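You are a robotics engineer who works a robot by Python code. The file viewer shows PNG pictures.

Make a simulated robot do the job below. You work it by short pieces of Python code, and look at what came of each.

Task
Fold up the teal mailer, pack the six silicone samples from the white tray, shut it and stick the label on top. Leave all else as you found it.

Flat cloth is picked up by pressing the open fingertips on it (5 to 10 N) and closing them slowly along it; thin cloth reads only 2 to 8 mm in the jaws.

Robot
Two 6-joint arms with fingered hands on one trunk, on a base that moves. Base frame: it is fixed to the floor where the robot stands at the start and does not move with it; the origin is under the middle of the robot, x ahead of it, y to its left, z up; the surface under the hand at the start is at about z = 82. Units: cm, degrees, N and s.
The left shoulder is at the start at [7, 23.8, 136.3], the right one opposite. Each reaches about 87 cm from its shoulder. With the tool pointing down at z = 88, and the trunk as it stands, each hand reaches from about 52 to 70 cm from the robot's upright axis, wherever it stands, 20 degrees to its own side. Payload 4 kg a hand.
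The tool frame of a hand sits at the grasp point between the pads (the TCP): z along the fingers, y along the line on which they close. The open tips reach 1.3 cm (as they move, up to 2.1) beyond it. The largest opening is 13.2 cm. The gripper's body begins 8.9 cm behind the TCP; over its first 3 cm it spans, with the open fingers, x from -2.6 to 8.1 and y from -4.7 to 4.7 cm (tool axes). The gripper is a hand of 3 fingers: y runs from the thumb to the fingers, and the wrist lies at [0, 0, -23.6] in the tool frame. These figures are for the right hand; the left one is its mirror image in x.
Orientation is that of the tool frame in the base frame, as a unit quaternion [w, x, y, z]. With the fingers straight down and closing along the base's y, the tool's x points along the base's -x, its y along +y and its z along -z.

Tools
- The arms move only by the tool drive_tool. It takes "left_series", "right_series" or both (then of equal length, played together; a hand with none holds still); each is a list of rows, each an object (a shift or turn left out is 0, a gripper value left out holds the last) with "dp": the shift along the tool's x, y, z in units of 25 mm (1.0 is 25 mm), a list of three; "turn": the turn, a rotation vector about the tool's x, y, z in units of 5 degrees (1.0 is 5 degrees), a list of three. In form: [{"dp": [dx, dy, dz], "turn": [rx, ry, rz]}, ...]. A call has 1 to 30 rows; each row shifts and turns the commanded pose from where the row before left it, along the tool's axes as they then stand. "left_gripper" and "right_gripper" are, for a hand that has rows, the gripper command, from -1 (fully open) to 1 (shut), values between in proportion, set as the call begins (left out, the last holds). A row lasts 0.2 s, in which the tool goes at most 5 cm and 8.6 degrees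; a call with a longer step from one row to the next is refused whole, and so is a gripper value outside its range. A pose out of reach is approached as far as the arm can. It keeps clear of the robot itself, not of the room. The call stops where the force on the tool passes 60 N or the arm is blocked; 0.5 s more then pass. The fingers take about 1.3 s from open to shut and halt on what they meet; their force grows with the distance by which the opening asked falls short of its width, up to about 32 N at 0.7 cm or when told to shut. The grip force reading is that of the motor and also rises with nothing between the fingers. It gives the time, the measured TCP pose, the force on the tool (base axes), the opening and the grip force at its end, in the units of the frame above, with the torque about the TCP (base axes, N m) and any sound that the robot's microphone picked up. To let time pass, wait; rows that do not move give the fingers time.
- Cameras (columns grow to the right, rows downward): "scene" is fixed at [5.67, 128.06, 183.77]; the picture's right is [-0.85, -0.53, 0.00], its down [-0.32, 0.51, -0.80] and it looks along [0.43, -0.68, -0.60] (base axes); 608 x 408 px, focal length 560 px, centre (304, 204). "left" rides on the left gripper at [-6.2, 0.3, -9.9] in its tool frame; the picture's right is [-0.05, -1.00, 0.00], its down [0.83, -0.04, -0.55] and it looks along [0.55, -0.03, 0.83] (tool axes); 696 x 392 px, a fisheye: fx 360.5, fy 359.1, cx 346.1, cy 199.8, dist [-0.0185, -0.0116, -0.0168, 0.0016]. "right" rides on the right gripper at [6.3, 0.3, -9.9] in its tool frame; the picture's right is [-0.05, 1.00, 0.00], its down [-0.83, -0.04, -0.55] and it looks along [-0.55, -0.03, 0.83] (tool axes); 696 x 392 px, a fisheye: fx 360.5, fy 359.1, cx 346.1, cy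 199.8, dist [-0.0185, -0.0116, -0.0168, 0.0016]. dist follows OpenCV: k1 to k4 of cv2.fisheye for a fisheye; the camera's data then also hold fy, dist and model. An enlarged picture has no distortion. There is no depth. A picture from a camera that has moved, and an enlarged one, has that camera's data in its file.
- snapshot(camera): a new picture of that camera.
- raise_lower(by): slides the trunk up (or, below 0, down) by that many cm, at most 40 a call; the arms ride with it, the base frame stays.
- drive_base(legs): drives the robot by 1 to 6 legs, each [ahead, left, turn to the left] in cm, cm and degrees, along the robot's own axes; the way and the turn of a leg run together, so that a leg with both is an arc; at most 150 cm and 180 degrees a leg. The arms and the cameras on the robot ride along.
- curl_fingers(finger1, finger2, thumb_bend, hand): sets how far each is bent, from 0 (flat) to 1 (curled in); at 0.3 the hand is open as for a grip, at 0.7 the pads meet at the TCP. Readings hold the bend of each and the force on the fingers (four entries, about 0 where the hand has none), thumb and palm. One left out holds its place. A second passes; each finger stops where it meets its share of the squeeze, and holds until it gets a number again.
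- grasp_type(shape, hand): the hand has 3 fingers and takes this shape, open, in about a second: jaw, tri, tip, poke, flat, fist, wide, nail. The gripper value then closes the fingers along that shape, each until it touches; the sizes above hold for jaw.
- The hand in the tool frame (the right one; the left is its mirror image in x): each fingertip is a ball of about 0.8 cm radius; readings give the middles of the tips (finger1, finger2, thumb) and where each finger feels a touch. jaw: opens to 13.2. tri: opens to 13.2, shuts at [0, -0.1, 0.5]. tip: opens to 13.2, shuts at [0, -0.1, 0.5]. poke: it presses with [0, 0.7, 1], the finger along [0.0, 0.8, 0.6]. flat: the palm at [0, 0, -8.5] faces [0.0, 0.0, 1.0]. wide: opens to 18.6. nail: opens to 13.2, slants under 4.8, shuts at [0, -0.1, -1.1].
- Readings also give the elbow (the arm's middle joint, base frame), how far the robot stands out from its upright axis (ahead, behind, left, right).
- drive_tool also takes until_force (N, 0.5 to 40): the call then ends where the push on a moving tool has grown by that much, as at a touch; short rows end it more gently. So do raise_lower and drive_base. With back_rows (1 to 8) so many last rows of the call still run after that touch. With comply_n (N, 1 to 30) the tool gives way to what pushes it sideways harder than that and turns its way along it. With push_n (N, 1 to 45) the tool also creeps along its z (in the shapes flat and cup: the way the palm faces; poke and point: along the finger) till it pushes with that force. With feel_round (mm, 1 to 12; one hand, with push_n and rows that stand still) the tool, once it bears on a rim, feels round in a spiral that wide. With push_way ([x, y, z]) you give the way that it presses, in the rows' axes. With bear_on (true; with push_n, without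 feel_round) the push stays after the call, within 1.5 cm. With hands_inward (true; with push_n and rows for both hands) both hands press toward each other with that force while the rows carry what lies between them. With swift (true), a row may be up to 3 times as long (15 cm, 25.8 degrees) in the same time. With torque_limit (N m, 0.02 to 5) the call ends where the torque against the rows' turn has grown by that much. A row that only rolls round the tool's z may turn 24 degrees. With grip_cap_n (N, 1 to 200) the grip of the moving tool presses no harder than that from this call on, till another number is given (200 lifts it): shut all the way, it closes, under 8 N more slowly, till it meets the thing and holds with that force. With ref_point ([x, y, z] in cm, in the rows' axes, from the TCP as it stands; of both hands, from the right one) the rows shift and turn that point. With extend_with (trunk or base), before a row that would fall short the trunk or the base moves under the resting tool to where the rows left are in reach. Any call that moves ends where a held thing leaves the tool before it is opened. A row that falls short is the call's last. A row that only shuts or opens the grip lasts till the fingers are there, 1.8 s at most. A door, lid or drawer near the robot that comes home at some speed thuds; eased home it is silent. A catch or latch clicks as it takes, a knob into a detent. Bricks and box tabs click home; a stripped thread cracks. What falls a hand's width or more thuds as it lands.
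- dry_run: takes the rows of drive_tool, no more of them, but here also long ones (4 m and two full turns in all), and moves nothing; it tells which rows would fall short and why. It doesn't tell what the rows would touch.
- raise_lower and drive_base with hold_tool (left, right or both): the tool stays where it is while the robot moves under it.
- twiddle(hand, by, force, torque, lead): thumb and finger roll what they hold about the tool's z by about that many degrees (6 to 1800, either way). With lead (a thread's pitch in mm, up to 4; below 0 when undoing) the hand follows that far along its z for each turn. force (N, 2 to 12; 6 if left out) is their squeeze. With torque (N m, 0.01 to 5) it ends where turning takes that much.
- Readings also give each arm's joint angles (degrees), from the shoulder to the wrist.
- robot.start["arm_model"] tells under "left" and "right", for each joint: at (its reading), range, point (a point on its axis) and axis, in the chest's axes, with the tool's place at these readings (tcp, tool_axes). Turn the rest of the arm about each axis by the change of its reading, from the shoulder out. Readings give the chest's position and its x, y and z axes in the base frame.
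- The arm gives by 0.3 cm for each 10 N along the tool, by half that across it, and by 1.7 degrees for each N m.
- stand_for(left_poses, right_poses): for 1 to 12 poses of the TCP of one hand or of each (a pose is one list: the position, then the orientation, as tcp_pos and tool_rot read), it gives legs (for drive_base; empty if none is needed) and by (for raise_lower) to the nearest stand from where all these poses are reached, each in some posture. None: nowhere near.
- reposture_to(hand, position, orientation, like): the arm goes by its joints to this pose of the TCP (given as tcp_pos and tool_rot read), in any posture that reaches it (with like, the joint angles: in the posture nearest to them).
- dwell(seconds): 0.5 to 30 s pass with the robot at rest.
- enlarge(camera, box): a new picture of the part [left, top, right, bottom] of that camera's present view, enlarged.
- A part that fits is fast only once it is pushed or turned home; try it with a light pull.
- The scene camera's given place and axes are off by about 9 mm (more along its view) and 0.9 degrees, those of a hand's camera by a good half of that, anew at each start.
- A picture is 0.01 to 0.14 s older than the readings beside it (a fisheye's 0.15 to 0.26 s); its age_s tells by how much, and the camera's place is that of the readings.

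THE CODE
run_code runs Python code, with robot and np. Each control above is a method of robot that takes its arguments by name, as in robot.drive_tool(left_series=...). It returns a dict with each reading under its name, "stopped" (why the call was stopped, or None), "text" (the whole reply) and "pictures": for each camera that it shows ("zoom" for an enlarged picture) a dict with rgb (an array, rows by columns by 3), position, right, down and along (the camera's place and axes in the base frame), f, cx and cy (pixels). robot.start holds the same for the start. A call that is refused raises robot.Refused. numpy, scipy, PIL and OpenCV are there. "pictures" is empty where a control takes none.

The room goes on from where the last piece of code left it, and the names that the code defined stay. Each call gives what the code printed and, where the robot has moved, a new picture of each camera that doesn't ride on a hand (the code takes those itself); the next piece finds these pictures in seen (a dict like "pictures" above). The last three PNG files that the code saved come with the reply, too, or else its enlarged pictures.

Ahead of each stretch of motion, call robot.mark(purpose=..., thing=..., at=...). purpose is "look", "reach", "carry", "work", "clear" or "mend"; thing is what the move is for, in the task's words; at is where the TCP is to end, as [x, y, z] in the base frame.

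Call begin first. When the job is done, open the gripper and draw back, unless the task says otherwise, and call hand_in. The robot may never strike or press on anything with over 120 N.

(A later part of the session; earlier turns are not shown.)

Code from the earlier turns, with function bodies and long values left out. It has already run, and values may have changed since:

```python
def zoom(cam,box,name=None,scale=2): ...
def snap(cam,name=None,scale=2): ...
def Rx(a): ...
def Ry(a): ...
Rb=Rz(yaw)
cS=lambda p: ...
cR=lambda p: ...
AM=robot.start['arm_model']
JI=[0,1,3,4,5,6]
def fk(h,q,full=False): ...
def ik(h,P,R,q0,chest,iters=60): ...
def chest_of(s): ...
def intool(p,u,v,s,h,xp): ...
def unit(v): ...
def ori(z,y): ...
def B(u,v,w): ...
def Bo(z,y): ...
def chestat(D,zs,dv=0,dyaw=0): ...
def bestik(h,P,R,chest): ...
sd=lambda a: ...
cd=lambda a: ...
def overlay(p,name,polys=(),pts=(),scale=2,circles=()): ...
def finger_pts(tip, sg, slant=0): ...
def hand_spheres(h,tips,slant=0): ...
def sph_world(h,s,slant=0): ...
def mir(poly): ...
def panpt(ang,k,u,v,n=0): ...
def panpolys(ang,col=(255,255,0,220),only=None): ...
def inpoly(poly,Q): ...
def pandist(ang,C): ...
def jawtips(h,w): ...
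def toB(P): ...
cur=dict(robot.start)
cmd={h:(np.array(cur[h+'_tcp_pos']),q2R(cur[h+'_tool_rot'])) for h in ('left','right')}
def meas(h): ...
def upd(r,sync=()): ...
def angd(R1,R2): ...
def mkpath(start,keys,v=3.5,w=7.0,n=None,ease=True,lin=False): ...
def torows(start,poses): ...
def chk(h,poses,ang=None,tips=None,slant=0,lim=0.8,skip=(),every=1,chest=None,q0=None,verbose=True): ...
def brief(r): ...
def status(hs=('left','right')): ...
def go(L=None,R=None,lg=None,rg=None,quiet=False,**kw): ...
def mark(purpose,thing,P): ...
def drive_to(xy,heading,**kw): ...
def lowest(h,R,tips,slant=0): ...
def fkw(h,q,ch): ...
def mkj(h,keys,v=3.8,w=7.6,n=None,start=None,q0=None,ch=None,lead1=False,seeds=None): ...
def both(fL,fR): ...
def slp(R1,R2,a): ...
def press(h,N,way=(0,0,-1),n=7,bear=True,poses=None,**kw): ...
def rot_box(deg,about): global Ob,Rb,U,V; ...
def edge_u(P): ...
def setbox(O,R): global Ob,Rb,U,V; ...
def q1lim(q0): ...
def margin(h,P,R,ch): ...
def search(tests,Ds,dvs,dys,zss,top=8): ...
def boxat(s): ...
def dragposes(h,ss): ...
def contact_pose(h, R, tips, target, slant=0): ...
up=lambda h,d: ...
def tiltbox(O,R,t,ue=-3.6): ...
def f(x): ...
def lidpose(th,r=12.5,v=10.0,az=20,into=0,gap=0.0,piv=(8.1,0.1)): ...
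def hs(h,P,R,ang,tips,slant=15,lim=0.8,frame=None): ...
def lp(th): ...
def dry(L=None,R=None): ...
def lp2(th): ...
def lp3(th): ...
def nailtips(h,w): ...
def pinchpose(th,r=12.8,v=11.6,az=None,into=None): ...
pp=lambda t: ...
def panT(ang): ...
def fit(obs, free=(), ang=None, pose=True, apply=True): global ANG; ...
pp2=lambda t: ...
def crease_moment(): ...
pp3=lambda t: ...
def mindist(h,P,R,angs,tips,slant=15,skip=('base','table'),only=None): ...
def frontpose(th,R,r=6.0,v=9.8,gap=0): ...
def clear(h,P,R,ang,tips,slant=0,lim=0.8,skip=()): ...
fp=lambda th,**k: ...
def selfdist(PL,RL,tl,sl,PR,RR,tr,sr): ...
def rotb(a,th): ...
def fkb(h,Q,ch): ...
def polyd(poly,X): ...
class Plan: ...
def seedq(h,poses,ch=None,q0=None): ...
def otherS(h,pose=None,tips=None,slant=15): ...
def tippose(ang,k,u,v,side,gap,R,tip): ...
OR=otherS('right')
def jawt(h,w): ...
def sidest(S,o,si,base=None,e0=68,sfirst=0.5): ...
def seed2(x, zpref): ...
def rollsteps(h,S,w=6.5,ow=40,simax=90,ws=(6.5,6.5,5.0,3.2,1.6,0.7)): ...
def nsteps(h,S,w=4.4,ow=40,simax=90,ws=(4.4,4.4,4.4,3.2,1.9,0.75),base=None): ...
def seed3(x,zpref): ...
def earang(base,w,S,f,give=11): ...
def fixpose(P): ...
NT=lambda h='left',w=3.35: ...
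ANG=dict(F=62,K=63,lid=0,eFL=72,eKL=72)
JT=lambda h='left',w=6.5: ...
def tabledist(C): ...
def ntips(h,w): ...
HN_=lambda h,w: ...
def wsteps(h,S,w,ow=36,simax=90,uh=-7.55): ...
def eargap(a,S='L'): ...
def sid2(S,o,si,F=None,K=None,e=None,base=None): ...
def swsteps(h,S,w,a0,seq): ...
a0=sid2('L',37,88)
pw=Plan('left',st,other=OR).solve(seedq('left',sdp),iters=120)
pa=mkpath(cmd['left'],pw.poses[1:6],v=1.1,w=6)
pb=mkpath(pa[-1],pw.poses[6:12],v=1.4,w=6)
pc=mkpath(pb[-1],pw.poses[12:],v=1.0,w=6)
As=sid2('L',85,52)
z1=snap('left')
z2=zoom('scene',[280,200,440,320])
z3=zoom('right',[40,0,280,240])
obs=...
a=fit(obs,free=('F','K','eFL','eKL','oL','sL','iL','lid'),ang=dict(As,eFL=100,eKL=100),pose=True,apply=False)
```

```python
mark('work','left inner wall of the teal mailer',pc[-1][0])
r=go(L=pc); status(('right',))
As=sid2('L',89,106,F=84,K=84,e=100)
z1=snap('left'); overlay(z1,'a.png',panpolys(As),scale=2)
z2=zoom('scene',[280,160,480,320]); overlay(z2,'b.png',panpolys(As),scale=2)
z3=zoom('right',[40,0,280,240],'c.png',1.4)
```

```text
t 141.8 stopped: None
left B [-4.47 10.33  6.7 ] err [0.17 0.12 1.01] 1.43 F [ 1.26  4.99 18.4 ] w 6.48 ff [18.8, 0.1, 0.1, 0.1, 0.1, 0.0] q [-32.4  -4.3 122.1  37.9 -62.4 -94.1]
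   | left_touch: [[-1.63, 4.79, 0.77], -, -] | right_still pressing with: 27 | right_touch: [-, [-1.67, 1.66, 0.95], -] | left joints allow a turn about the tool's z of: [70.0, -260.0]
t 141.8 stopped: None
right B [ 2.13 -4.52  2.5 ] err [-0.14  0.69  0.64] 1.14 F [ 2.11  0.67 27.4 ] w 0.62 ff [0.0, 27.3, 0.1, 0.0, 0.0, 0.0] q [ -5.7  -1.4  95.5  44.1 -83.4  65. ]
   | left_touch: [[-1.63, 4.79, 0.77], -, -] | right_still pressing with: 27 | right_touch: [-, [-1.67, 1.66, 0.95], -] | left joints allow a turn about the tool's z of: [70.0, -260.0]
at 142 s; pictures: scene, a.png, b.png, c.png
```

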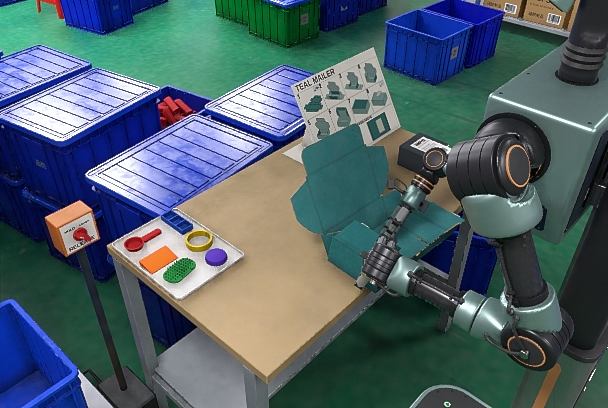

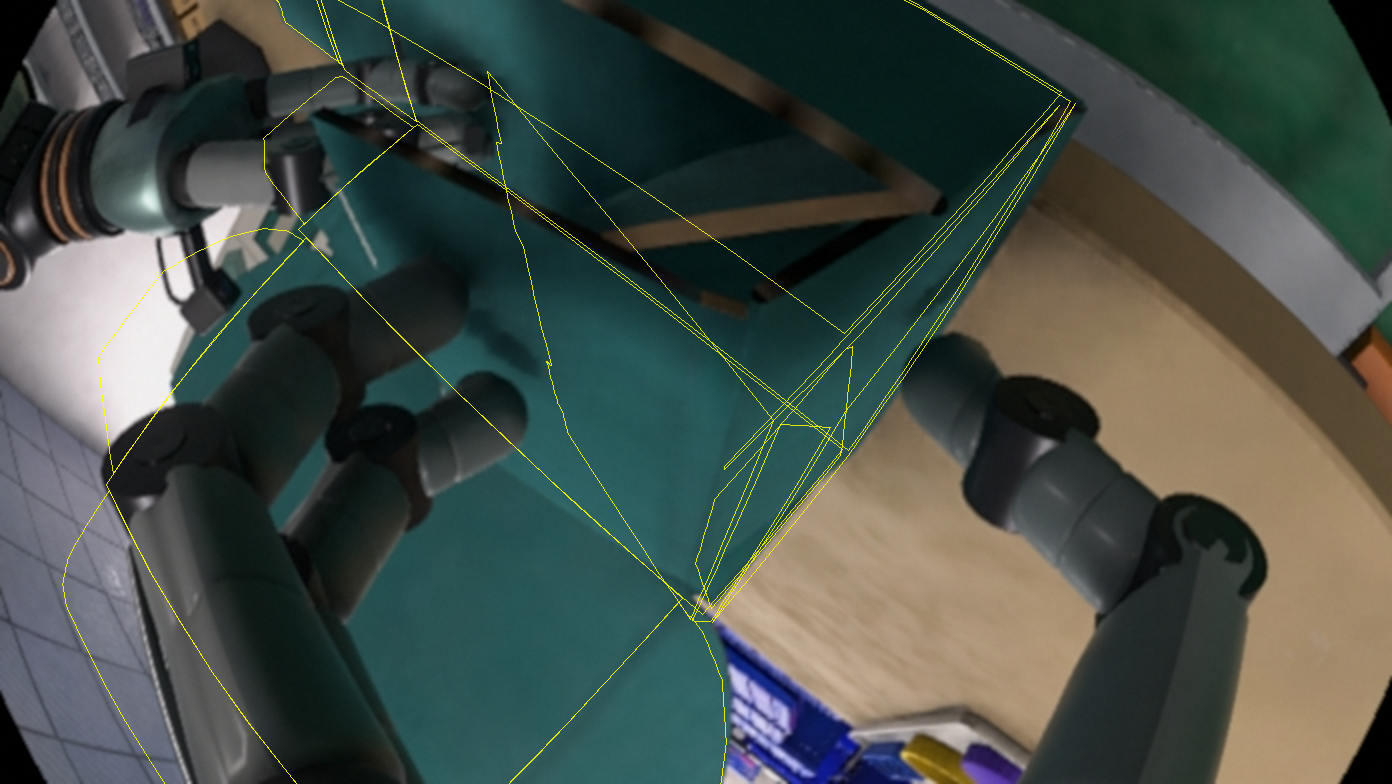

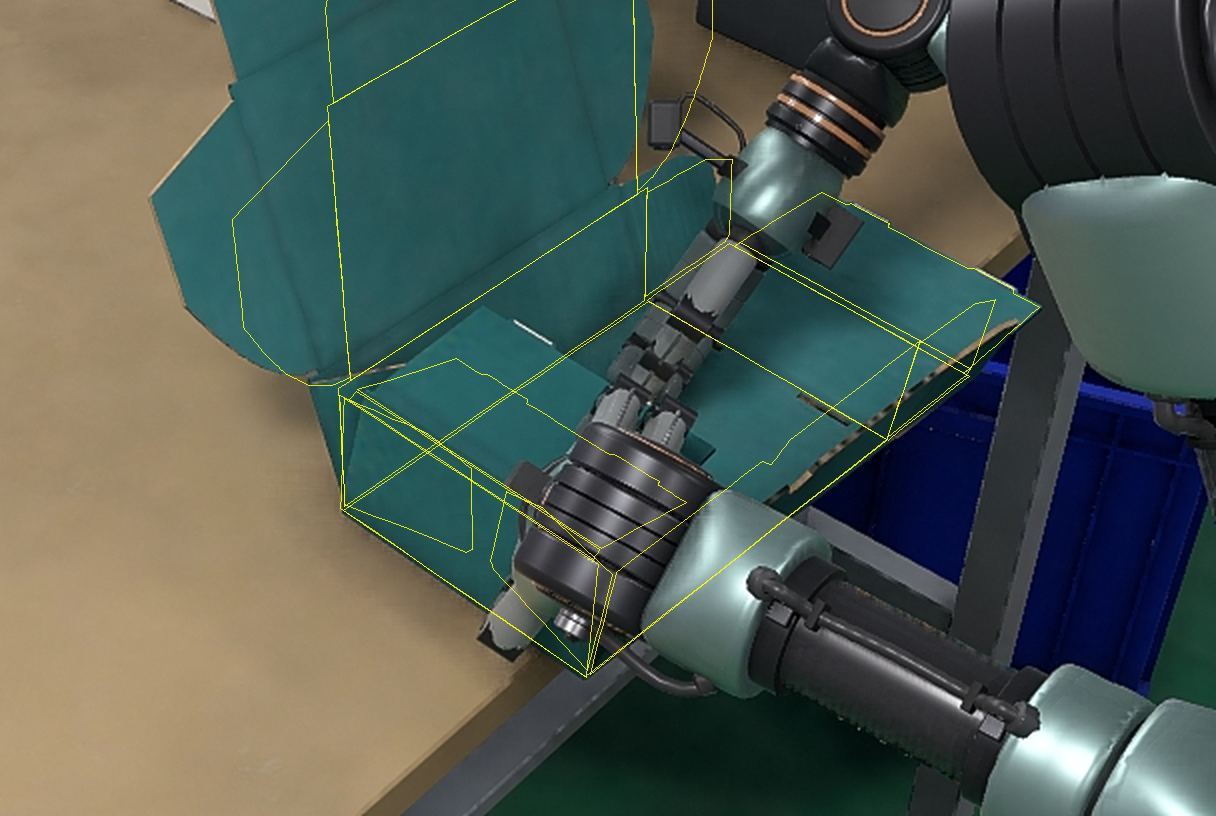

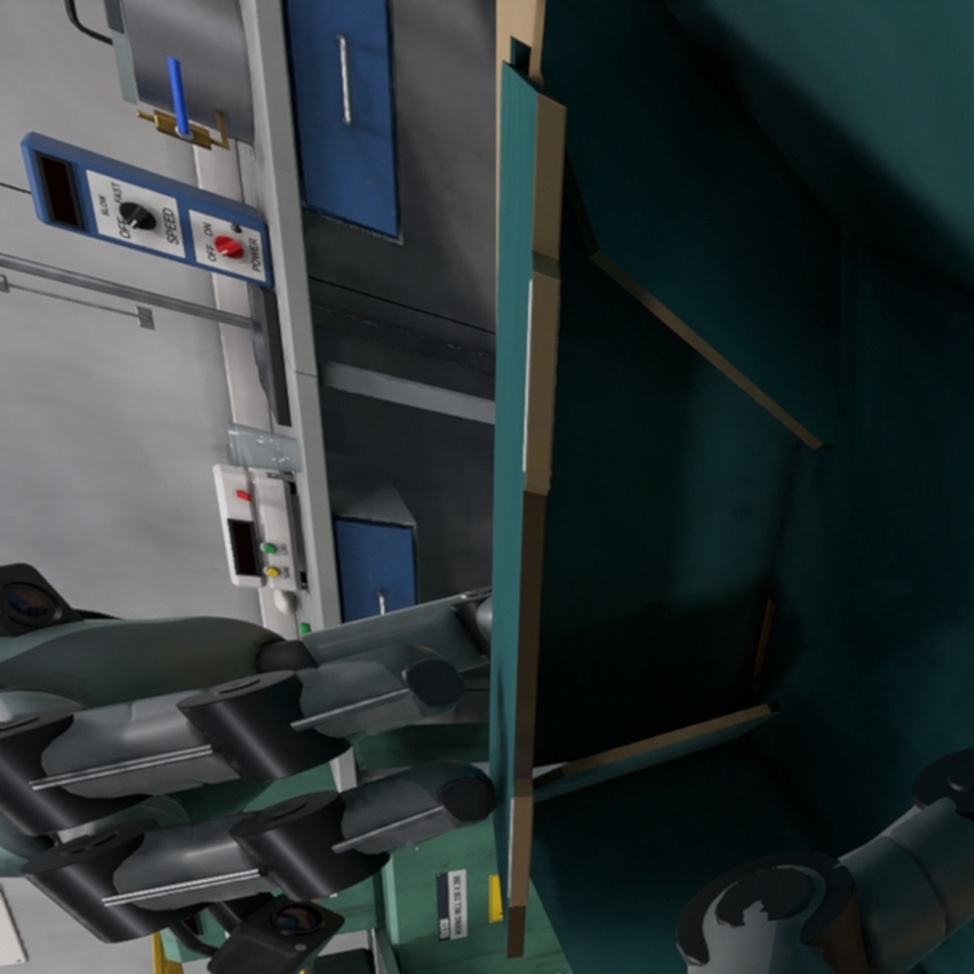

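```python
obs=[(z3,597,257,1.4,'eKL',13.8,19.95,0),(z3,822,446,1.4,'eKL',8.7,19.95,0),(z3,770,709,1.4,'eFL',-8.7,19.95,0),(z3,550,778,1.4,'eFL',-13.8,19.95,0),(z3,551,100,1.4,'iL',7.5,28,0),(z3,515,955,1.4,'iL',-7.5,28,0),
(z1,940,203,2,'F',-15.5,12.25,0),(z1,316,116,2,'iL',-7.5,28,0),(z1,757,298,2,'oL',-8.2,20.05,0),(z1,700,298,2,'iL',-7.85,20.6,0),(z1,1080,108,2,'base',-8.1,12.45,0),(z2,713,455,2,'iL',-7.5,28,0),(z2,482,308,2,'iL',7.5,28,0),(z2,310,386,2,'K',15.65,12.25,0),(z2,150,201,2,'flL',28.5,18.1,0),(z2,1037,307,2,'iR',-7.5,-28,0),(z2,342,512,2,'base',8.1,12.45,0)]
a=fit(obs,free=('F','K','eFL','eKL','oL','sL','iL','lid'),ang=dict(ANG,F=72,K=66,eFL=135,eKL=135,oL=103,sL=35,iL=40),pose=True,apply=False)
overlay(z1,'a.png',panpolys(a),scale=2); overlay(z3,'c.png',panpolys(a),scale=1.4)
z4=zoom('left',[300,60,500,200],'b.png',1.4)
```

```text
dpose [-0.08  0.24  0.32] {'F': 70.4, 'K': 68.7, 'eFL': 140.3, 'eKL': 142.0, 'oL': 101.5, 'sL': 88.3, 'iL': -17.9, 'lid': -3.5} res [0.1  0.1  0.09 0.13 0.02 0.11 0.05 0.14 0.2  0.02 0.13 0.23 0.12 0.21 0.06 0.07 0.13]
at 142 s; pictures: a.png, c.png, b.png
```

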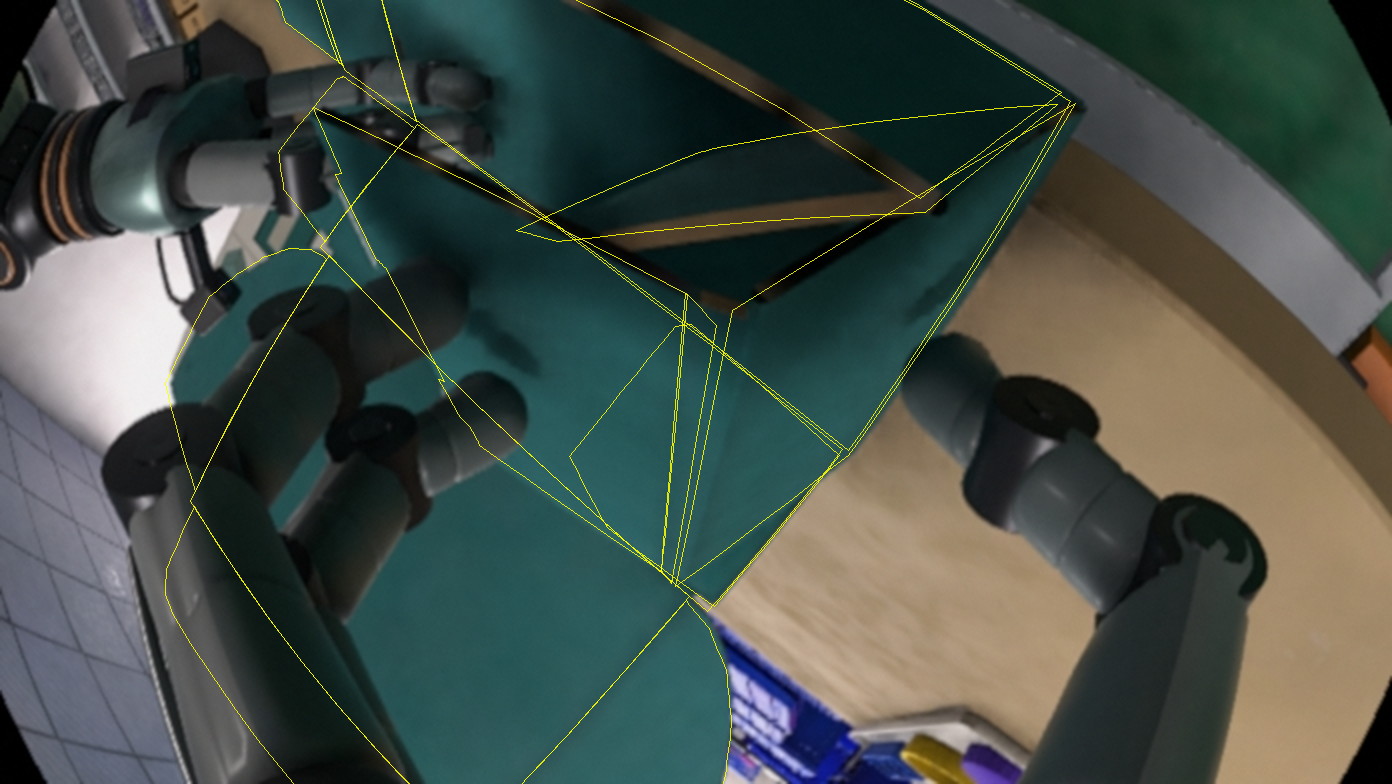

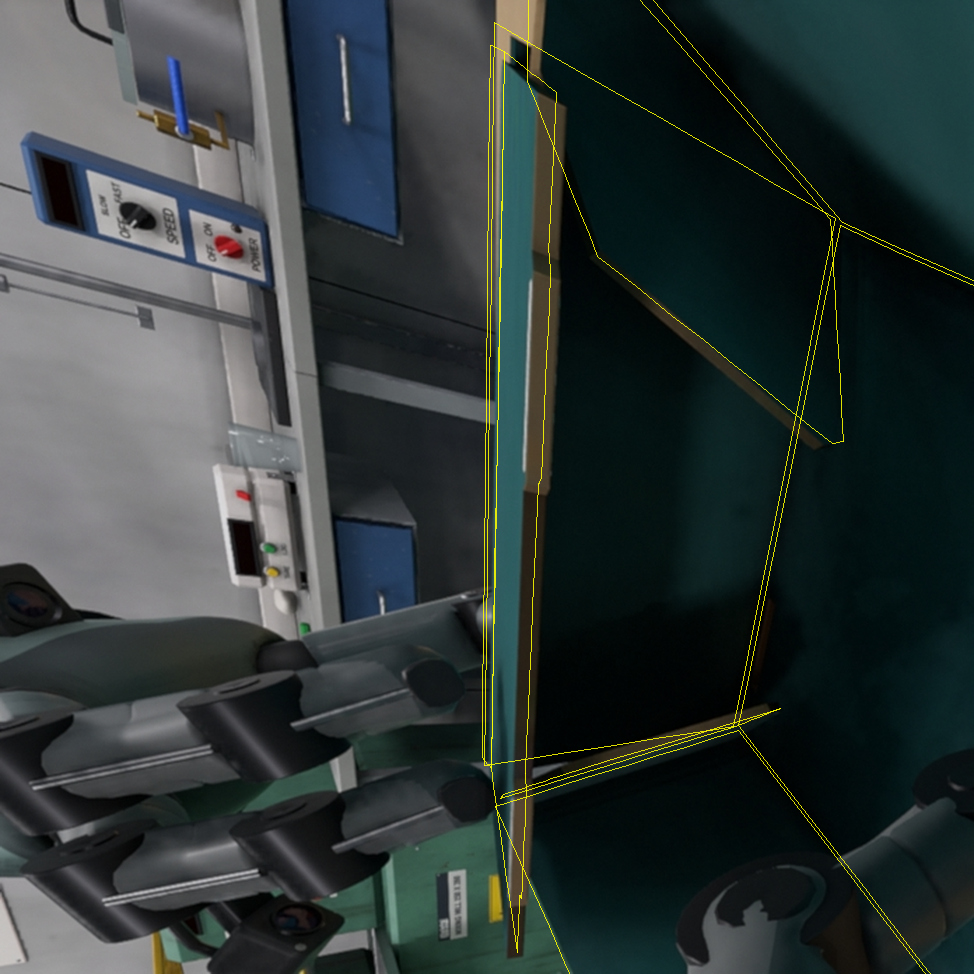

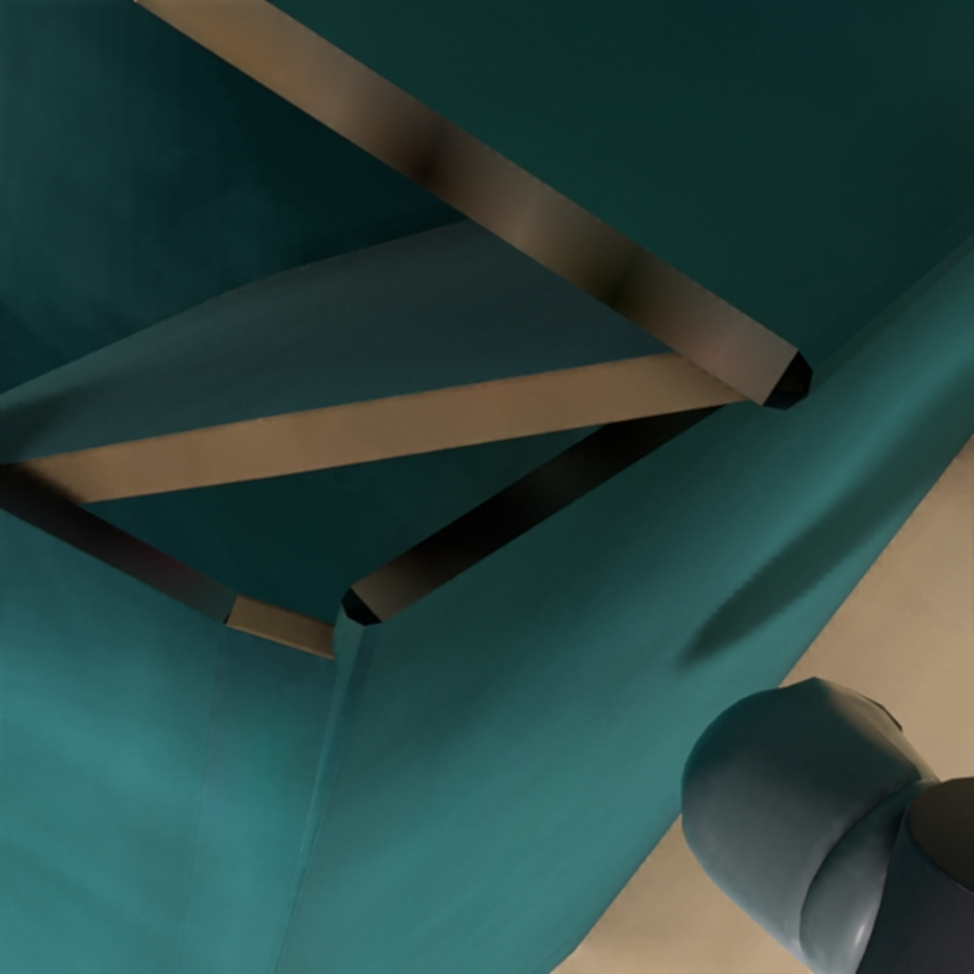

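```python
a=fit(obs,free=('F','K','eFL','eKL','oL','sL','lid'),ang=dict(ANG,F=72,K=66,eFL=135,eKL=135,oL=103,sL=55,iL=15),pose=True,apply=True)
Anow=dict(ANG); ANG=dict(F=69,K=67,lid=-2,eFL=73,eKL=72)
def sid3(S,o,si,F=None,K=None,e=None,base=None):
    a=sid2(S,o,si,F,K,e,base); s=min(0.75*si,90); a['s'+S]=s; a['i'+S]=si-s; return a
for o,si in ((76,58),(72,56),(80,55)): print(o,si,eargap(sid3('L',o,si)))
H=HN_('left',6.42)
fc=lambda ur=(-6.3,1),vr=(24.0,27.0),g=0:('f','iL',-1,ur,vr,g)
tF=lambda g=0:('th','F',-1,(-14.5,-11.5),(9.0,11.2),g)
st=[dict(ang=Anow,**H,pose=fixpose(meas('left')),m=-2,lab='now')]
st+=[dict(ang=sid3('L',96,62,e=115),**H,con=[fc()],m=0.2,lab='96/62'),dict(ang=sid3('L',85,58),**H,con=[fc()],m=0.2,lab='85/58',slip=0.6)]
st+=[dict(ang=sid3('L',o,57),**H,con=[fc()],m=0.6,lab='swing',slip=0.3) for o in (78,75,75,75,75)]
st+=[dict(ang=sid3('L',75,57),**H,con=[fc(),tF(0.7)],m=0.6,md=0.0,lab='preF',slip=0.3)]
st+=[dict(ang=sid3('L',76,58,F=f,K=89),**H,con=[fc(),tF()],m=0.6,lab='F%d'%f,slip=0.4) for f in (72,80,88)]
st+=[dict(ang=sid3('L',o,si,F=89,K=89),**H,con=[fc(),tF()],m=0.6,lab='%d/%d'%(o,si),slip=0.4,allow=[('any','eFL',0.0)]) for o,si in ((83,69),(87,82),(89,96),(89,110),(89,124))]
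P0,R0=meas('left')
tail=[seed3(x,(0.45,-0.75,-0.5) if i<6 else (0.3,-0.65,-0.7)) for i,x in enumerate(st[8:])]
for i,x in enumerate(st[8:]):
    T=[panpt(x['ang'],'iL',-5 if i<3 else -3,25.3,-0.9),panpt(x['ang'],'F',-13.6,10.5,-0.9)]; y=unit(T[0]-T[1]); z=Rb@unit((0.3,-0.75,-0.6)); z=unit(z-y*(z@y)); tail[i]=((T[0]+T[1])/2,ori(z,y))
via=[(B(*x),slp(R0,tail[0][1],a)) for x,a in zip([(-4.8,11,8),(-5,12,8.8),(-5.8,13,8.8),(-6.8,13.3,8.8),(-7.7,13,8.8),(-8.3,12.3,8.7),(-8.5,11.5,8.6)],(0.1,0.2,0.35,0.5,0.65,0.8,0.9))]
pj=Plan('left',st,other=OR).solve(seedq('left',[meas('left')]+via+tail),iters=150); pj.show(lim=0.6)
```

```text
dpose [-0.1   0.25  0.34] {'F': 70.5, 'K': 68.6, 'eFL': 140.3, 'eKL': 142.2, 'oL': 101.5, 'sL': 57.6, 'lid': -3.4} res [0.1  0.09 0.09 0.14 0.03 0.1  0.06 0.16 0.19 0.23 0.14 0.23 0.13 0.2  0.05 0.08 0.14]
76 58 [0.46, 0.3]
72 56 [0.75, 0.58]
80 55 [0.23, 0.12]
0 now P [-4.3 10.1  6.7] z [ 0.51 -0.54 -0.66] y [ 0.01 -0.77  0.64] q [-32.  -4. 122.  38. -63. -94.] uv [] v0.0 {'eFL': ('f1tip', 0.6), 'iL': ('f1tip', -0.4)}
1 96/62 P [-5.4 11.7  7.7] z [ 0.5  -0.59 -0.64] y [ 0.13 -0.67  0.73] q [-33.   5. 123.  47. -60. -82.] uv [-5.9 24. ] v0.0 {'iL': ('f1tip', -0.0)}
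2 85/58 P [-6.  13.5  8.1] z [ 0.49 -0.63 -0.61] y [ 0.25 -0.56  0.79] q [-34.  14. 122.  57. -56. -72.] uv [-5.9 24.1] v0.0 {'iL': ('f1tip', -0.0)}
3 swing P [-6.5 14.4  8. ] z [ 0.48 -0.67 -0.57] y [ 0.37 -0.44  0.82] q [-34.  19. 120.  65. -53. -65.] uv [-6.  24.1] v0.0 {'iL': ('f1tip', -0.0)}
4 swing P [-7.1 14.5  7.8] z [ 0.48 -0.7  -0.53] y [ 0.47 -0.3   0.83] q [-35.  20. 118.  73. -51. -62.] uv [-6.1 24.1] v0.0 {'iL': ('f1tip', -0.0)}
5 swing P [-7.7 13.9  7.7] z [ 0.48 -0.74 -0.47] y [ 0.56 -0.16  0.82] q [-36.  20. 115.  79. -50. -59.] uv [-6.2 24.1] v0.0 {'iL': ('f1tip', 0.0)}
6 swing P [-8.3 13.3  7.8] z [ 0.5  -0.76 -0.42] y [ 0.62 -0.02  0.78] q [-37.  19. 114.  85. -50. -57.] uv [-6.3 24. ] v0.0 {'eFL': ('thtip', 0.6), 'iL': ('f1tip', -0.0)}
7 swing P [-8.8 12.5  8.1] z [ 0.51 -0.78 -0.36] y [0.67 0.11 0.73] q [-38.  18. 112.  90. -50. -55.] uv [-6.3 24. ] v0.0 {'F': ('thtip', 0.5), 'iL': ('f1tip', -0.0)}
8 preF P [-9.  11.9  8.4] z [ 0.53 -0.79 -0.32] y [0.7  0.18 0.69] q [-38.  16. 112.  93. -50. -54.] uv [ -6.3  24.  -14.5  11.2] v0.0 {'iL': ('f1tip', -0.0)}
9 F72 P [-8.  11.5  8.7] z [ 0.51 -0.79 -0.33] y [0.72 0.18 0.68] q [-36.  16. 112.  90. -52. -50.] uv [ -5.   24.  -14.4  10.8] v0.0 {'F': ('thtip', 0.0), 'iL': ('f2tip', 0.0)}
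10 F80 P [-7.1 11.5  8.9] z [ 0.48 -0.8  -0.36] y [0.74 0.15 0.66] q [-34.  16. 112.  86. -54. -45.] uv [ -4.   24.3 -14.4  10.9] v0.0 {'F': ('thtip', -0.0), 'iL': ('f2tip', 0.0)}
11 F88 P [-6.1 11.5  9.2] z [ 0.44 -0.8  -0.41] y [0.76 0.09 0.64] q [-31.  16. 113.  80. -57. -39.] uv [ -3.   24.7 -14.5  11.2] v0.0 {'F': ('thtip', 0.0), 'iL': ('f2tip', -0.0)}
12 83/69 P [-5.9  9.9  8.8] z [ 0.36 -0.8  -0.49] y [ 0.79 -0.02  0.62] q [-27.  12. 115.  70. -66. -34.] uv [ -2.3  24.  -14.2  10.1] v0.0 {'F': ('thtip', 0.0), 'iL': ('f2tip', 0.0)}
13 87/82 P [-5.8  9.   8.2] z [ 0.27 -0.77 -0.57] y [ 0.82 -0.12  0.56] q [-24.   8. 115.  60. -75. -30.] uv [ -1.9  24.  -13.8   9.6] v0.0 {'F': ('thtip', 0.0), 'iL': ('f2tip', 0.0)}
14 89/96 P [-5.7  8.6  7.4] z [ 0.2  -0.74 -0.64] y [ 0.85 -0.19  0.49] q [-20.   4. 114.  53. -82. -27.] uv [ -1.7  24.  -13.4   9.4] v0.0 {'F': ('thtip', 0.0), 'iL': ('f2tip', 0.0)}
15 89/110 P [-5.5  8.6  6.8] z [ 0.14 -0.71 -0.69] y [ 0.88 -0.23  0.41] q [-18.   2. 113.  47. -88. -24.] uv [ -1.5  24.  -13.    9.6] v0.0 {'F': ('thtip', 0.0), 'iL': ('f2tip', 0.0)}
16 89/124 P [-5.4  8.8  6.1] z [ 0.09 -0.68 -0.73] y [ 0.91 -0.25  0.34] q [-15.   0. 112.  43. -92. -22.] uv [ -1.3  24.  -12.7   9.9] v0.0 {'F': ('thtip', 0.0), 'iL': ('f2tip', 0.0)}
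cost 4.29 viol 0.04 path 17 cm 111 deg
at 142 s; pictures: none, as the robot has not moved
```

```python
pa=mkpath(cmd['left'],pj.poses[1:9],v=1.4,w=7); print(len(pa)); assert dry(L=pa)
mark('mend','left ears of the teal mailer',pa[-1][0])
r=go(L=pa); status(('right',))
As=sid3('L',75,57)
z1=snap('left'); overlay(z1,'a.png',panpolys(As),scale=2)
z2=zoom('scene',[280,160,480,320]); overlay(z2,'b.png',panpolys(As),scale=2)
z3=zoom('right',[40,0,280,240]); overlay(z3,'c.png',panpolys(As),scale=1.4)
```

```text
13
t 145.3 stopped: None
left B [-9.12 11.96  8.31] err [-0.07  0.06 -0.11] 0.38 F [0.58 0.64 1.2 ] w 6.46 ff [0.8, 0.0, 0.0, 0.1, 0.0, 0.1] q [-39.1  16.2 112.4  92.2 -49.9 -54.1]
   | left_touch: [[-1.54, 3.9, 0.88], -, -] | right_still pressing with: 27 | right_touch: [-, [-1.64, 1.58, 1.04], -] | left joints allow a turn about the tool's z of: [110.0, -220.0]
t 145.3 stopped: None
right B [ 2.22 -4.8   2.47] err [-0.12  0.67  0.61] 1.12 F [ 2.36  0.91 28.  ] w 0.61 ff [0.0, 27.0, 0.1, 0.0, 0.1, 0.0] q [ -5.8  -1.4  95.6  44.1 -83.4  65.1]
   | left_touch: [[-1.54, 3.9, 0.88], -, -] | right_still pressing with: 27 | right_touch: [-, [-1.64, 1.58, 1.04], -] | left joints allow a turn about the tool's z of: [110.0, -220.0]
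at 145 s; pictures: scene, a.png, b.png, c.png
```

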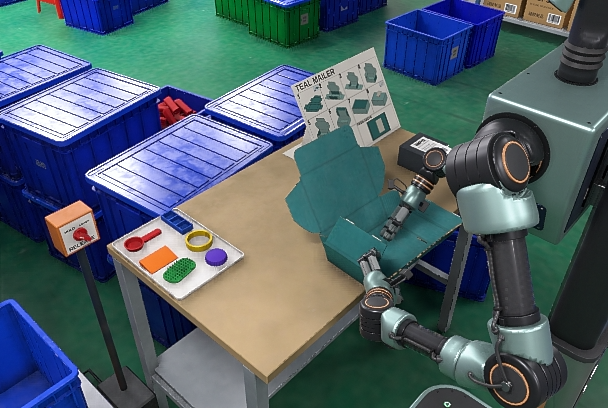

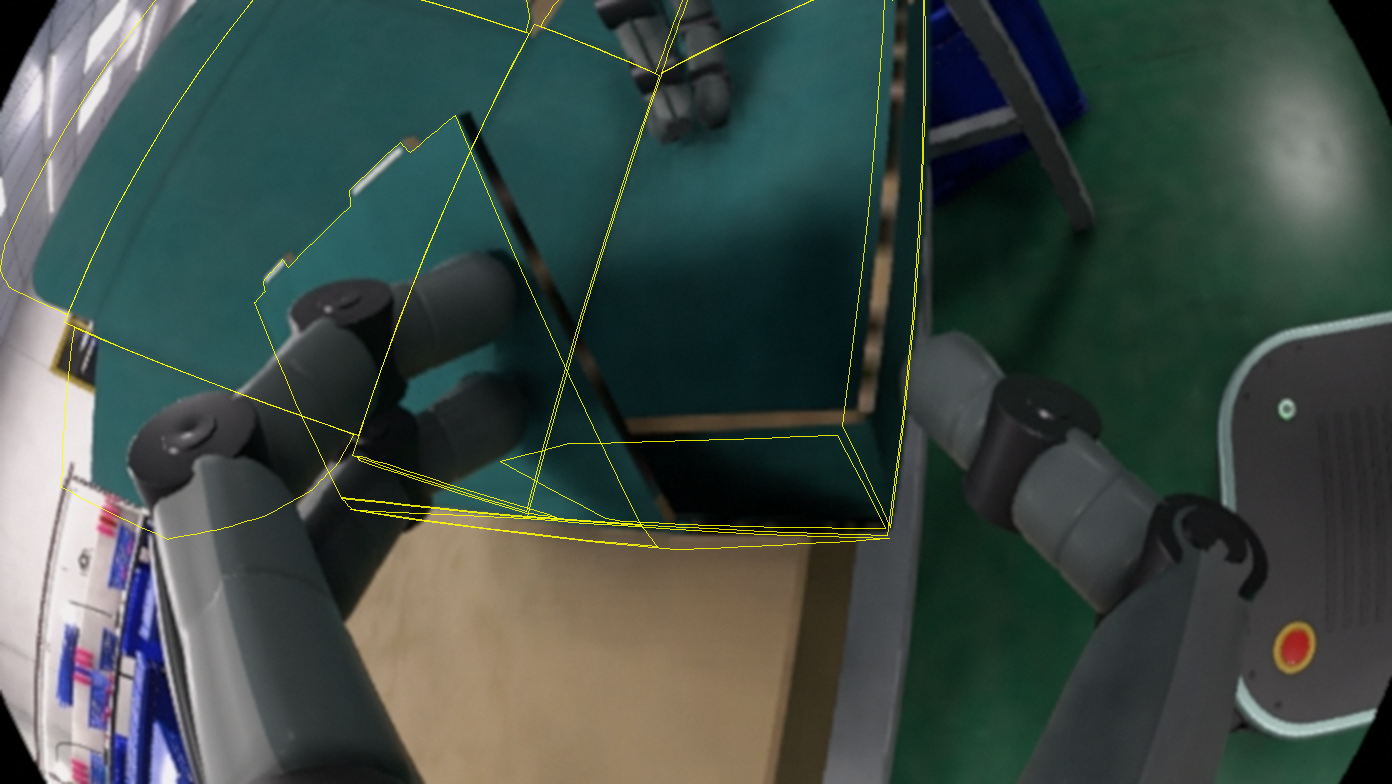

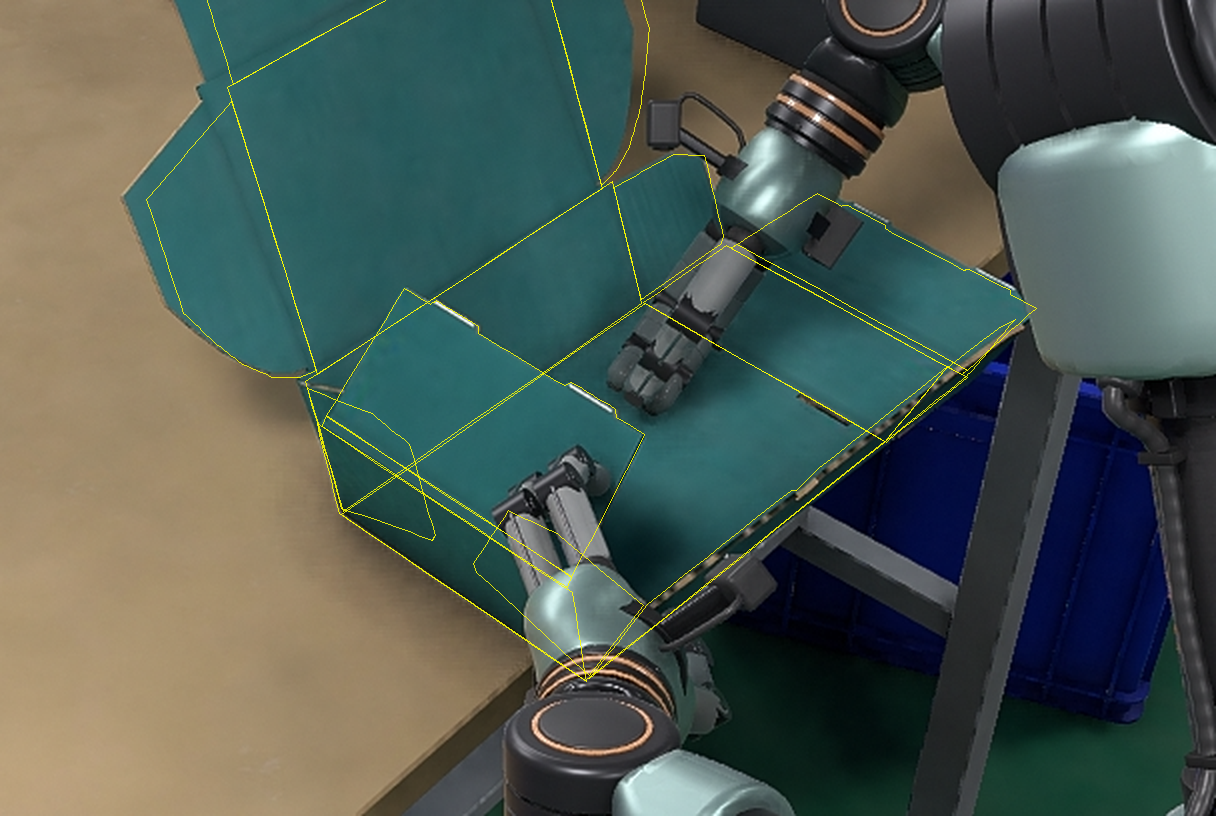

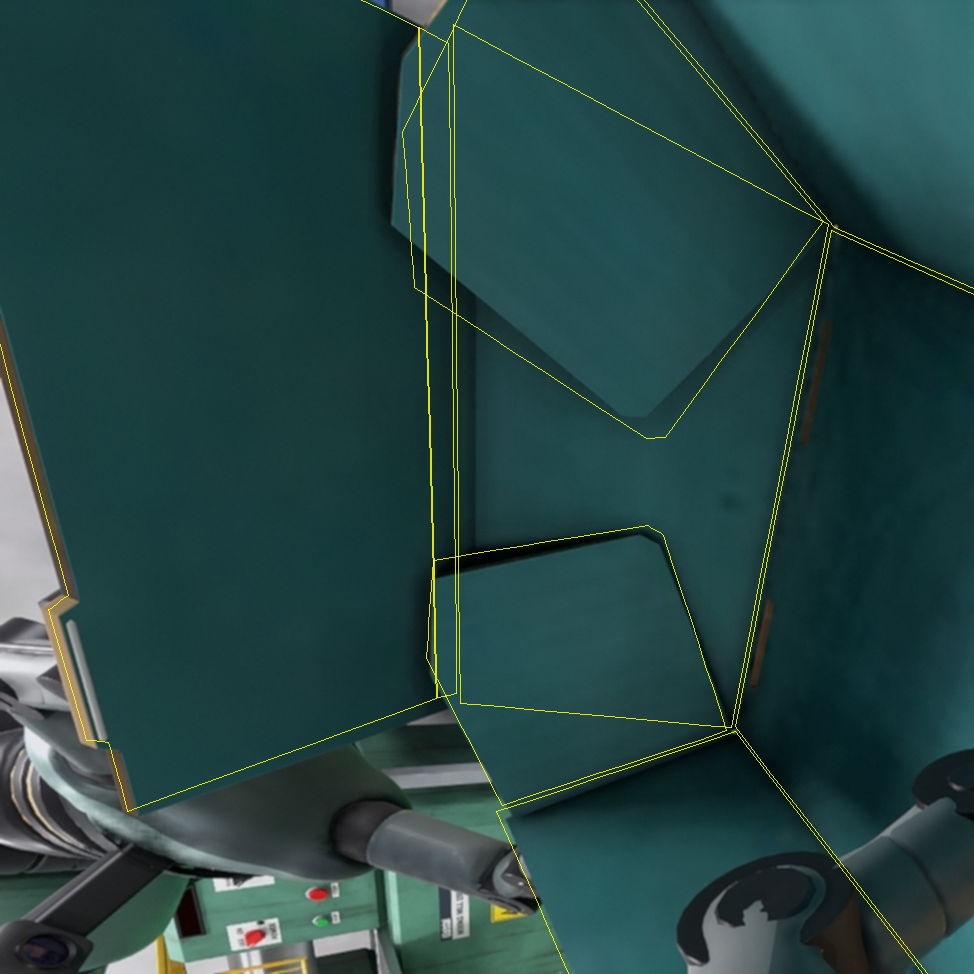

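```python
obs=[(z3,433,577,1.4,'eFL',-13.8,19.95,0),(z3,640,535,1.4,'eFL',-8.7,19.95,0),(z3,392,226,1.4,'eKL',13.8,19.95,0),(z3,625,416,1.4,'eKL',8.7,19.95,0),(z3,507,820,1.4,'F',-15.5,12.25,0),
(z1,866,425,2,'F',-15.5,12.25,0),(z1,464,115,2,'iL',-7.5,28,0),(z2,646,436,2,'iL',-7.5,28,0),(z2,300,383,2,'K',15.65,12.25,0),(z3,130,812,1.4,'iL',-7.5,28,0),(z2,123,198,2,'flL',28.5,18.1,0),(z2,1037,307,2,'iR',-7.5,-28,0),(z2,342,512,2,'base',8.1,12.45,0),(z1,680,523,2,'oL',-8.2,20.05,0)]
a=fit(obs,free=('F','K','eFL','eKL','oL','sL','lid'),ang=dict(As,K=61,iL=10),pose=True,apply=True)
Anow=dict(ANG)
def jaw2(h,yf,yt):
    m=1 if h=='right' else -1; z=lambda y:0.5+0.8*np.sin(np.pi*np.clip(y-0.8,0,6.6)/6.6)
    return [[1.2*m,yf,z(yf)],[-1.2*m,yf,z(yf)],[0,-yt-.08,z(yt)-.1]]
OL=otherS('left',tips=cur['left_fingertips'],slant=25)
OLf=otherS('left',pose=pj.poses[-1],tips=cur['left_fingertips'],slant=25)
best=[]
for yo,dy in ((5.6,2.6),(6.2,2.8),(5.0,2.5)):
    tb=('th','base',1,(-2,4),(-11,-5),0)
    st=[dict(ang=Anow,tips=jaw2('right',yo,yo),slant=5,con=[tb,('f','eKR',-1,(11.6,13.6),(-13.6,-12.3),0.5)],m=0.9,allow=[('th','table',0.1),('f','K',0.3)],lab='A'),
        dict(ang=dict(Anow,K=89),tips=jaw2('right',yo-dy,yo),slant=8,con=[tb,('f','eKR',-1,(11.6,13.6),(-13.6,-11.5),0)],m=0.9,allow=[('th','table',0.1),('f','K',-0.1)],lab='B')]
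    R0=Bo((0.5,0.68,-0.54),(0.85,-0.5,0.2)); P0=B(1.5,-8,1.0)-R0@np.array(st[0]['tips'][2])
    ph=Plan('right',st,other=np.vstack([OL,OLf]),wpos=10,wrot=1).solve(seedq('right',[(P0,R0)]*2),iters=100); print(yo); ph.show(lim=1.2); best.append(ph)
```

```text
dpose [ 0.03 -0.12  0.03] {'F': 66.5, 'K': 62.3, 'eFL': 87.3, 'eKL': 79.6, 'oL': 75.3, 'sL': 46.8, 'lid': -3.5} res [0.15 0.05 0.17 0.11 0.1  0.11 0.15 0.18 0.19 0.08 0.01 0.02 0.1  0.31]
5.6
0 A P [  6.9 -10.5   3.1] z [ 0.71  0.44 -0.55] y [ 0.65 -0.71  0.27] q [-22.  -4. 104.  39. -38.  17.] uv [  3.9  -6.   13.5 -13.6] v16.9 {'base': ('thtip', 0.0), 'K': ('f1tip', 0.5), 'eKR': ('f1d', -0.9), 'table': ('thtip', 0.2)}
1 B P [  6.7 -10.5   3.2] z [ 0.73  0.43 -0.54] y [ 0.64 -0.72  0.29] q [-23.  -5. 104.  40. -36.  15.] uv [  3.9  -6.   10.5 -12.7] v31.4 {'base': ('thtip', 0.0), 'K': ('f1d', -0.6), 'flR': ('f1m', 0.9), 'eKR': ('f1DIP', -1.0), 'table': ('thtip', 0.2)}
cost 57.26 viol 48.27 path 0 cm 2 deg
6.2
0 A P [ 6.3 -9.7  2.6] z [ 0.7   0.62 -0.35] y [ 0.71 -0.68  0.2 ] q [-20.   2.  93.  80. -37. -14.] uv [  2.4  -5.   13.5 -12.9] v22.4 {'base': ('thtip', 0.0), 'K': ('f1tip', 0.1), 'eKR': ('f1d', -0.8), 'table': ('thtip', 0.2)}
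1 B P [ 6.1 -9.7  2.7] z [ 0.71  0.61 -0.34] y [ 0.69 -0.68  0.23] q [-21.   2.  93.  82. -36. -17.] uv [  2.4  -4.9  10.6 -11.4] v27.3 {'base': ('thtip', -0.0), 'K': ('f1d', -0.9), 'eFR': ('wrist', 1.2), 'eKR': ('f2d', -1.0), 'table': ('thtip', 0.2)}
cost 59.13 viol 49.75 path 0 cm 2 deg
5.0
0 A P [  7.  -11.4   3.3] z [ 0.66  0.43 -0.62] y [ 0.71 -0.64  0.31] q [-21.  -3. 106.  33. -44.  19.] uv [  4.2  -7.6  13.5 -13.6] v17.4 {'base': ('thtip', -0.0), 'K': ('f1tip', 0.4), 'flR': ('f1d', 1.1), 'eKR': ('f1d', -0.8), 'table': ('thtip', 0.2)}
1 B P [  6.9 -11.4   3.4] z [ 0.68  0.42 -0.6 ] y [ 0.69 -0.64  0.33] q [-22.  -4. 106.  33. -42.  18.] uv [  4.2  -7.6  10.8 -13.1] v33.5 {'base': ('thtip', 0.0), 'K': ('f1d', -0.6), 'lid': ('f1DIP', 1.2), 'flR': ('f1m', 0.6), 'eKR': ('f1DIP', -0.9), 'table': ('thtip', 0.2)}
cost 58.53 viol 50.89 path 0 cm 2 deg
at 145 s; pictures: none, as the robot has not moved
```

```python
best=[]
for yo,dy,zs,ys in ((5.8,2.9,(0.0,0.75,-0.65),(0.95,-0.15,0.25)),(6.5,3.0,(-0.15,0.85,-0.5),(0.95,0.0,0.3)),(5.0,2.8,(0.0,0.88,-0.45),(0.9,-0.2,0.35)),(6.5,3.2,(0.15,0.8,-0.6),(0.85,-0.3,0.4))):
    tb=('th','base',1,(-3,4),(-11.3,-5),0)
    st=[dict(ang=Anow,tips=jaw2('right',yo,yo),slant=5,con=[tb,('f','eKR',-1,(11.6,14.4),(-15.0,-12.3),0.5)],m=0.9,allow=[('th','table',0.1),('f','K',0.3)],lab='A'),
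        dict(ang=dict(Anow,K=89),tips=jaw2('right',yo-dy,yo),slant=8,con=[tb,('f','eKR',-1,(11.2,14.4),(-15.0,-11.5),0)],m=0.9,allow=[('th','table',0.1),('f','K',-0.1)],lab='B')]
    R0=Bo(zs,ys); P0=panpt(Anow,'eKR',13,-13.5,-1.5)-R0@np.array(st[0]['tips'][0])
    ph=Plan('right',st,other=np.vstack([OL,OLf]),wpos=10,wrot=1).solve(seedq('right',[(P0,R0)]*2),iters=100); print(yo); ph.show(lim=1.2); best.append(ph)
```

```text
5.8
0 A P [  6.9 -12.9   3.3] z [ 0.21  0.79 -0.58] y [ 0.96 -0.07  0.26] q [ -3.  14.  86.  69. -73. -14.] uv [  1.5 -11.8  14.5 -11.7] v55.1 {'base': ('thtip', 0.2), 'K': ('f1d', 0.2), 'lid': ('f1d', 0.7), 'flR': ('f1DIP', -0.2), 'eKR': ('f2m', -0.9), 'oR': ('thtip', 0.4), 'table': ('thtip', 0.4)}
1 B P [  6.9 -12.9   3.3] z [ 0.19  0.79 -0.58] y [ 0.96 -0.05  0.26] q [ -2.  14.  86.  69. -74. -14.] uv [  1.4 -11.8  11.9 -11.5] v28.7 {'base': ('thtip', 0.2), 'K': ('f1d', 0.3), 'flR': ('f1PIP', 1.1), 'eKR': ('f1m', 0.1), 'oR': ('thtip', 0.4), 'table': ('thtip', 0.4)}
cost 86.87 viol 83.77 path 0 cm 1 deg
6.5
0 A P [  6.9 -12.9   3.1] z [ 0.04  0.97 -0.24] y [0.97 0.03 0.25] q [ 12.  14.  52.  91. -88. -40.] uv [  0.6 -12.3  15.2 -11.6] v72.6 {'base': ('thtip', 0.3), 'K': ('f1d', 0.6), 'lid': ('f1tip', 0.8), 'flR': ('f1DIP', 0.5), 'eKR': ('f2p', -0.7), 'oR': ('thtip', 0.3), 'iR': ('box', 0.7), 'table': ('thtip', 0.5)}
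1 B P [  6.7 -12.8   3.1] z [ 0.03  0.97 -0.24] y [0.97 0.03 0.26] q [ 12.  14.  52.  91. -89. -40.] uv [  0.4 -12.3  12.6 -11.2] v37.8 {'base': ('thtip', 0.3), 'K': ('f1tip', 0.7), 'eKR': ('f1p', 0.3), 'oR': ('thtip', 0.3), 'iR': ('box', 0.8), 'table': ('thtip', 0.5)}
cost 114.82 viol 110.41 path 0 cm 1 deg
5.0
0 A P [  8.1 -13.    3. ] z [ 0.03  0.97 -0.24] y [0.96 0.04 0.28] q [ 17.  14.  46.  90. -90. -44.] uv [  3.3 -12.1  14.6 -11.3] v53.4 {'base': ('thtip', 0.3), 'K': ('f1d', 0.5), 'lid': ('f1d', 0.8), 'flR': ('f1DIP', 0.6), 'eKR': ('f1PIP', -0.5), 'oR': ('thtip', 0.3), 'iR': ('box', 1.0), 'table': ('thtip', 0.5)}
1 B P [  7.9 -12.9   3. ] z [ 0.03  0.97 -0.24] y [0.96 0.04 0.29] q [ 16.  14.  47.  90. -89. -44.] uv [  3.1 -12.   12.3 -11.6] v20.7 {'base': ('thtip', 0.3), 'K': ('f1tip', 0.5), 'eKR': ('f1d', 0.5), 'oR': ('thtip', 0.3), 'iR': ('box', 0.9), 'table': ('thtip', 0.5)}
cost 79.85 viol 74.10 path 0 cm 1 deg
6.5
0 A P [  6.6 -12.9   3.2] z [ 0.17  0.84 -0.51] y [ 0.97 -0.04  0.25] q [ -1.  15.  81.  76. -75. -19.] uv [  0.4 -12.   14.9 -11.9] v58.7 {'base': ('thtip', 0.2), 'K': ('f1d', 0.4), 'lid': ('f1d', 0.9), 'flR': ('f1DIP', -0.2), 'eKR': ('f2PIP', -1.1), 'oR': ('thtip', 0.3), 'table': ('thtip', 0.4)}
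1 B P [  6.6 -12.9   3.3] z [ 0.16  0.85 -0.51] y [ 0.97 -0.02  0.25] q [  0.  15.  80.  76. -76. -20.] uv [  0.4 -12.1  12.2 -11.4] v39.8 {'base': ('thtip', 0.2), 'K': ('f1d', 0.5), 'eKR': ('f1PIP', 0.0), 'oR': ('thtip', 0.3), 'table': ('thtip', 0.4)}
cost 102.14 viol 98.45 path 0 cm 1 deg
at 145 s; pictures: none, as the robot has not moved
```

```python
def earpinch(K,el=22,l=1.9,hh=4.7,yaw=0,back=0,phi=0):
    a=dict(Anow,K=K,eKR=phi); R,t=panT(a)['eKR']; n=R[:,2]
    z=R@np.array([-sd(el),cd(el),0]); z=unit(z*cd(yaw)-n*sd(yaw)); Rr=ori(z,-n)
    return panpt(a,'eKR',8.1+hh,-12.25-l)-z*(0.5+back),Rr
ch=chest_of(cur)
for el in (18,25):
  for yaw in (0,6):
    print('el',el,'yaw',yaw)
    for K,back,w in ((62.3,7.5,3),(62.3,0,3),(62.3,0,0.2),(75,0,0.2),(89,0,0.2)):
        P,R=earpinch(K,el,yaw=yaw,back=back); m,q=margin('right',P,R,ch)
        print('  ',K,back,toB(P).round(1),round(float(m)),q[JI].round(0),clear('right',P,R,dict(Anow,K=K),jawt('right',w),15,1.2))
print(toB(ch[0]+ch[1]@np.array(AM['right']['point'][1])))
```

```text
el 18 yaw 0
   62.3 7.5 [ 11.5 -21.8   6.5] -2 [  45.   20.    5.   75. -103.  -16.] {}
   62.3 0 [ 10.4 -14.6   4.5] -8 [ 40.  14.  12.  77. -98. -13.] {}
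   62.3 0 [ 10.4 -14.6   4.5] -8 [ 40.  14.  12.  77. -98. -13.] {'K': ('f1tip', 0.84), 'eKR': ('f1tip', 0.0)}
   75 0 [  9.5 -14.6   4.9] 19 [ 23.  15.  43.  84. -96. -10.] {'K': ('f1tip', 0.84), 'eKR': ('f2tip', 0.0)}
   89 0 [  8.3 -14.6   5.1] 24 [ 14.  17.  55.  88. -91. -19.] {'K': ('f1tip', 0.84), 'eKR': ('f2tip', 0.0)}
el 18 yaw 6
   62.3 7.5 [ 10.8 -21.7   6.9] 16 [ 26.  22.  38.  87. -99.  -0.] {'eKR': ('f2tip', 1.19)}
   62.3 0 [ 10.4 -14.6   4.5] 22 [ 23.  15.  42.  83. -93.   2.] {}
   62.3 0 [ 10.4 -14.6   4.5] 22 [ 23.  15.  42.  83. -93.   2.] {'K': ('f1tip', 0.92), 'eKR': ('f2tip', -0.0)}
   75 0 [  9.4 -14.6   4.9] 26 [ 15.  16.  54.  87. -89.  -6.] {'K': ('f1tip', 0.92), 'eKR': ('f2tip', -0.0)}
   89 0 [  8.2 -14.6   5.1] 31 [  9.  17.  63.  91. -84. -17.] {'K': ('f1tip', 0.92), 'eKR': ('f1tip', -0.0)}
el 25 yaw 0
   62.3 7.5 [ 11.9 -21.4   7.3] -9 [  45.   19.   11.   70. -103.  -12.] {}
   62.3 0 [ 10.5 -14.6   4.5] 10 [ 33.  14.  30.  73. -99.  -2.] {}
   62.3 0 [ 10.5 -14.6   4.5] 10 [ 33.  14.  30.  73. -99.  -2.] {'K': ('f1tip', 0.73), 'eKR': ('f2tip', 0.0)}
   75 0 [  9.5 -14.6   4.9] 20 [ 21.  15.  51.  78. -95.  -4.] {'K': ('f1tip', 0.73), 'eKR': ('f1tip', 0.0)}
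   89 0 [  8.3 -14.6   5.1] 26 [ 12.  17.  64.  81. -89. -12.] {'K': ('f1tip', 0.73), 'eKR': ('f2tip', 0.0)}
el 25 yaw 6
   62.3 7.5 [ 11.2 -21.4   7.7] 15 [  25.   22.   46.   81. -100.    6.] {}
   62.3 0 [ 10.4 -14.6   4.5] 20 [ 23.  15.  48.  76. -95.   6.] {}
   62.3 0 [ 10.4 -14.6   4.5] 20 [ 23.  15.  48.  76. -95.   6.] {'K': ('f1tip', 0.8), 'eKR': ('f2tip', -0.0)}
   75 0 [  9.4 -14.6   4.9] 26 [ 14.  16.  61.  80. -89.  -0.] {'K': ('f1tip', 0.8), 'eKR': ('f2tip', -0.0)}
   89 0 [  8.2 -14.6   5.1] 33 [  6.  18.  71.  84. -82. -11.] {'K': ('f1tip', 0.8), 'eKR': ('f1tip', -0.0)}
[-31.32 -24.13  54.2 ]
at 145 s; pictures: none, as the robot has not moved
```

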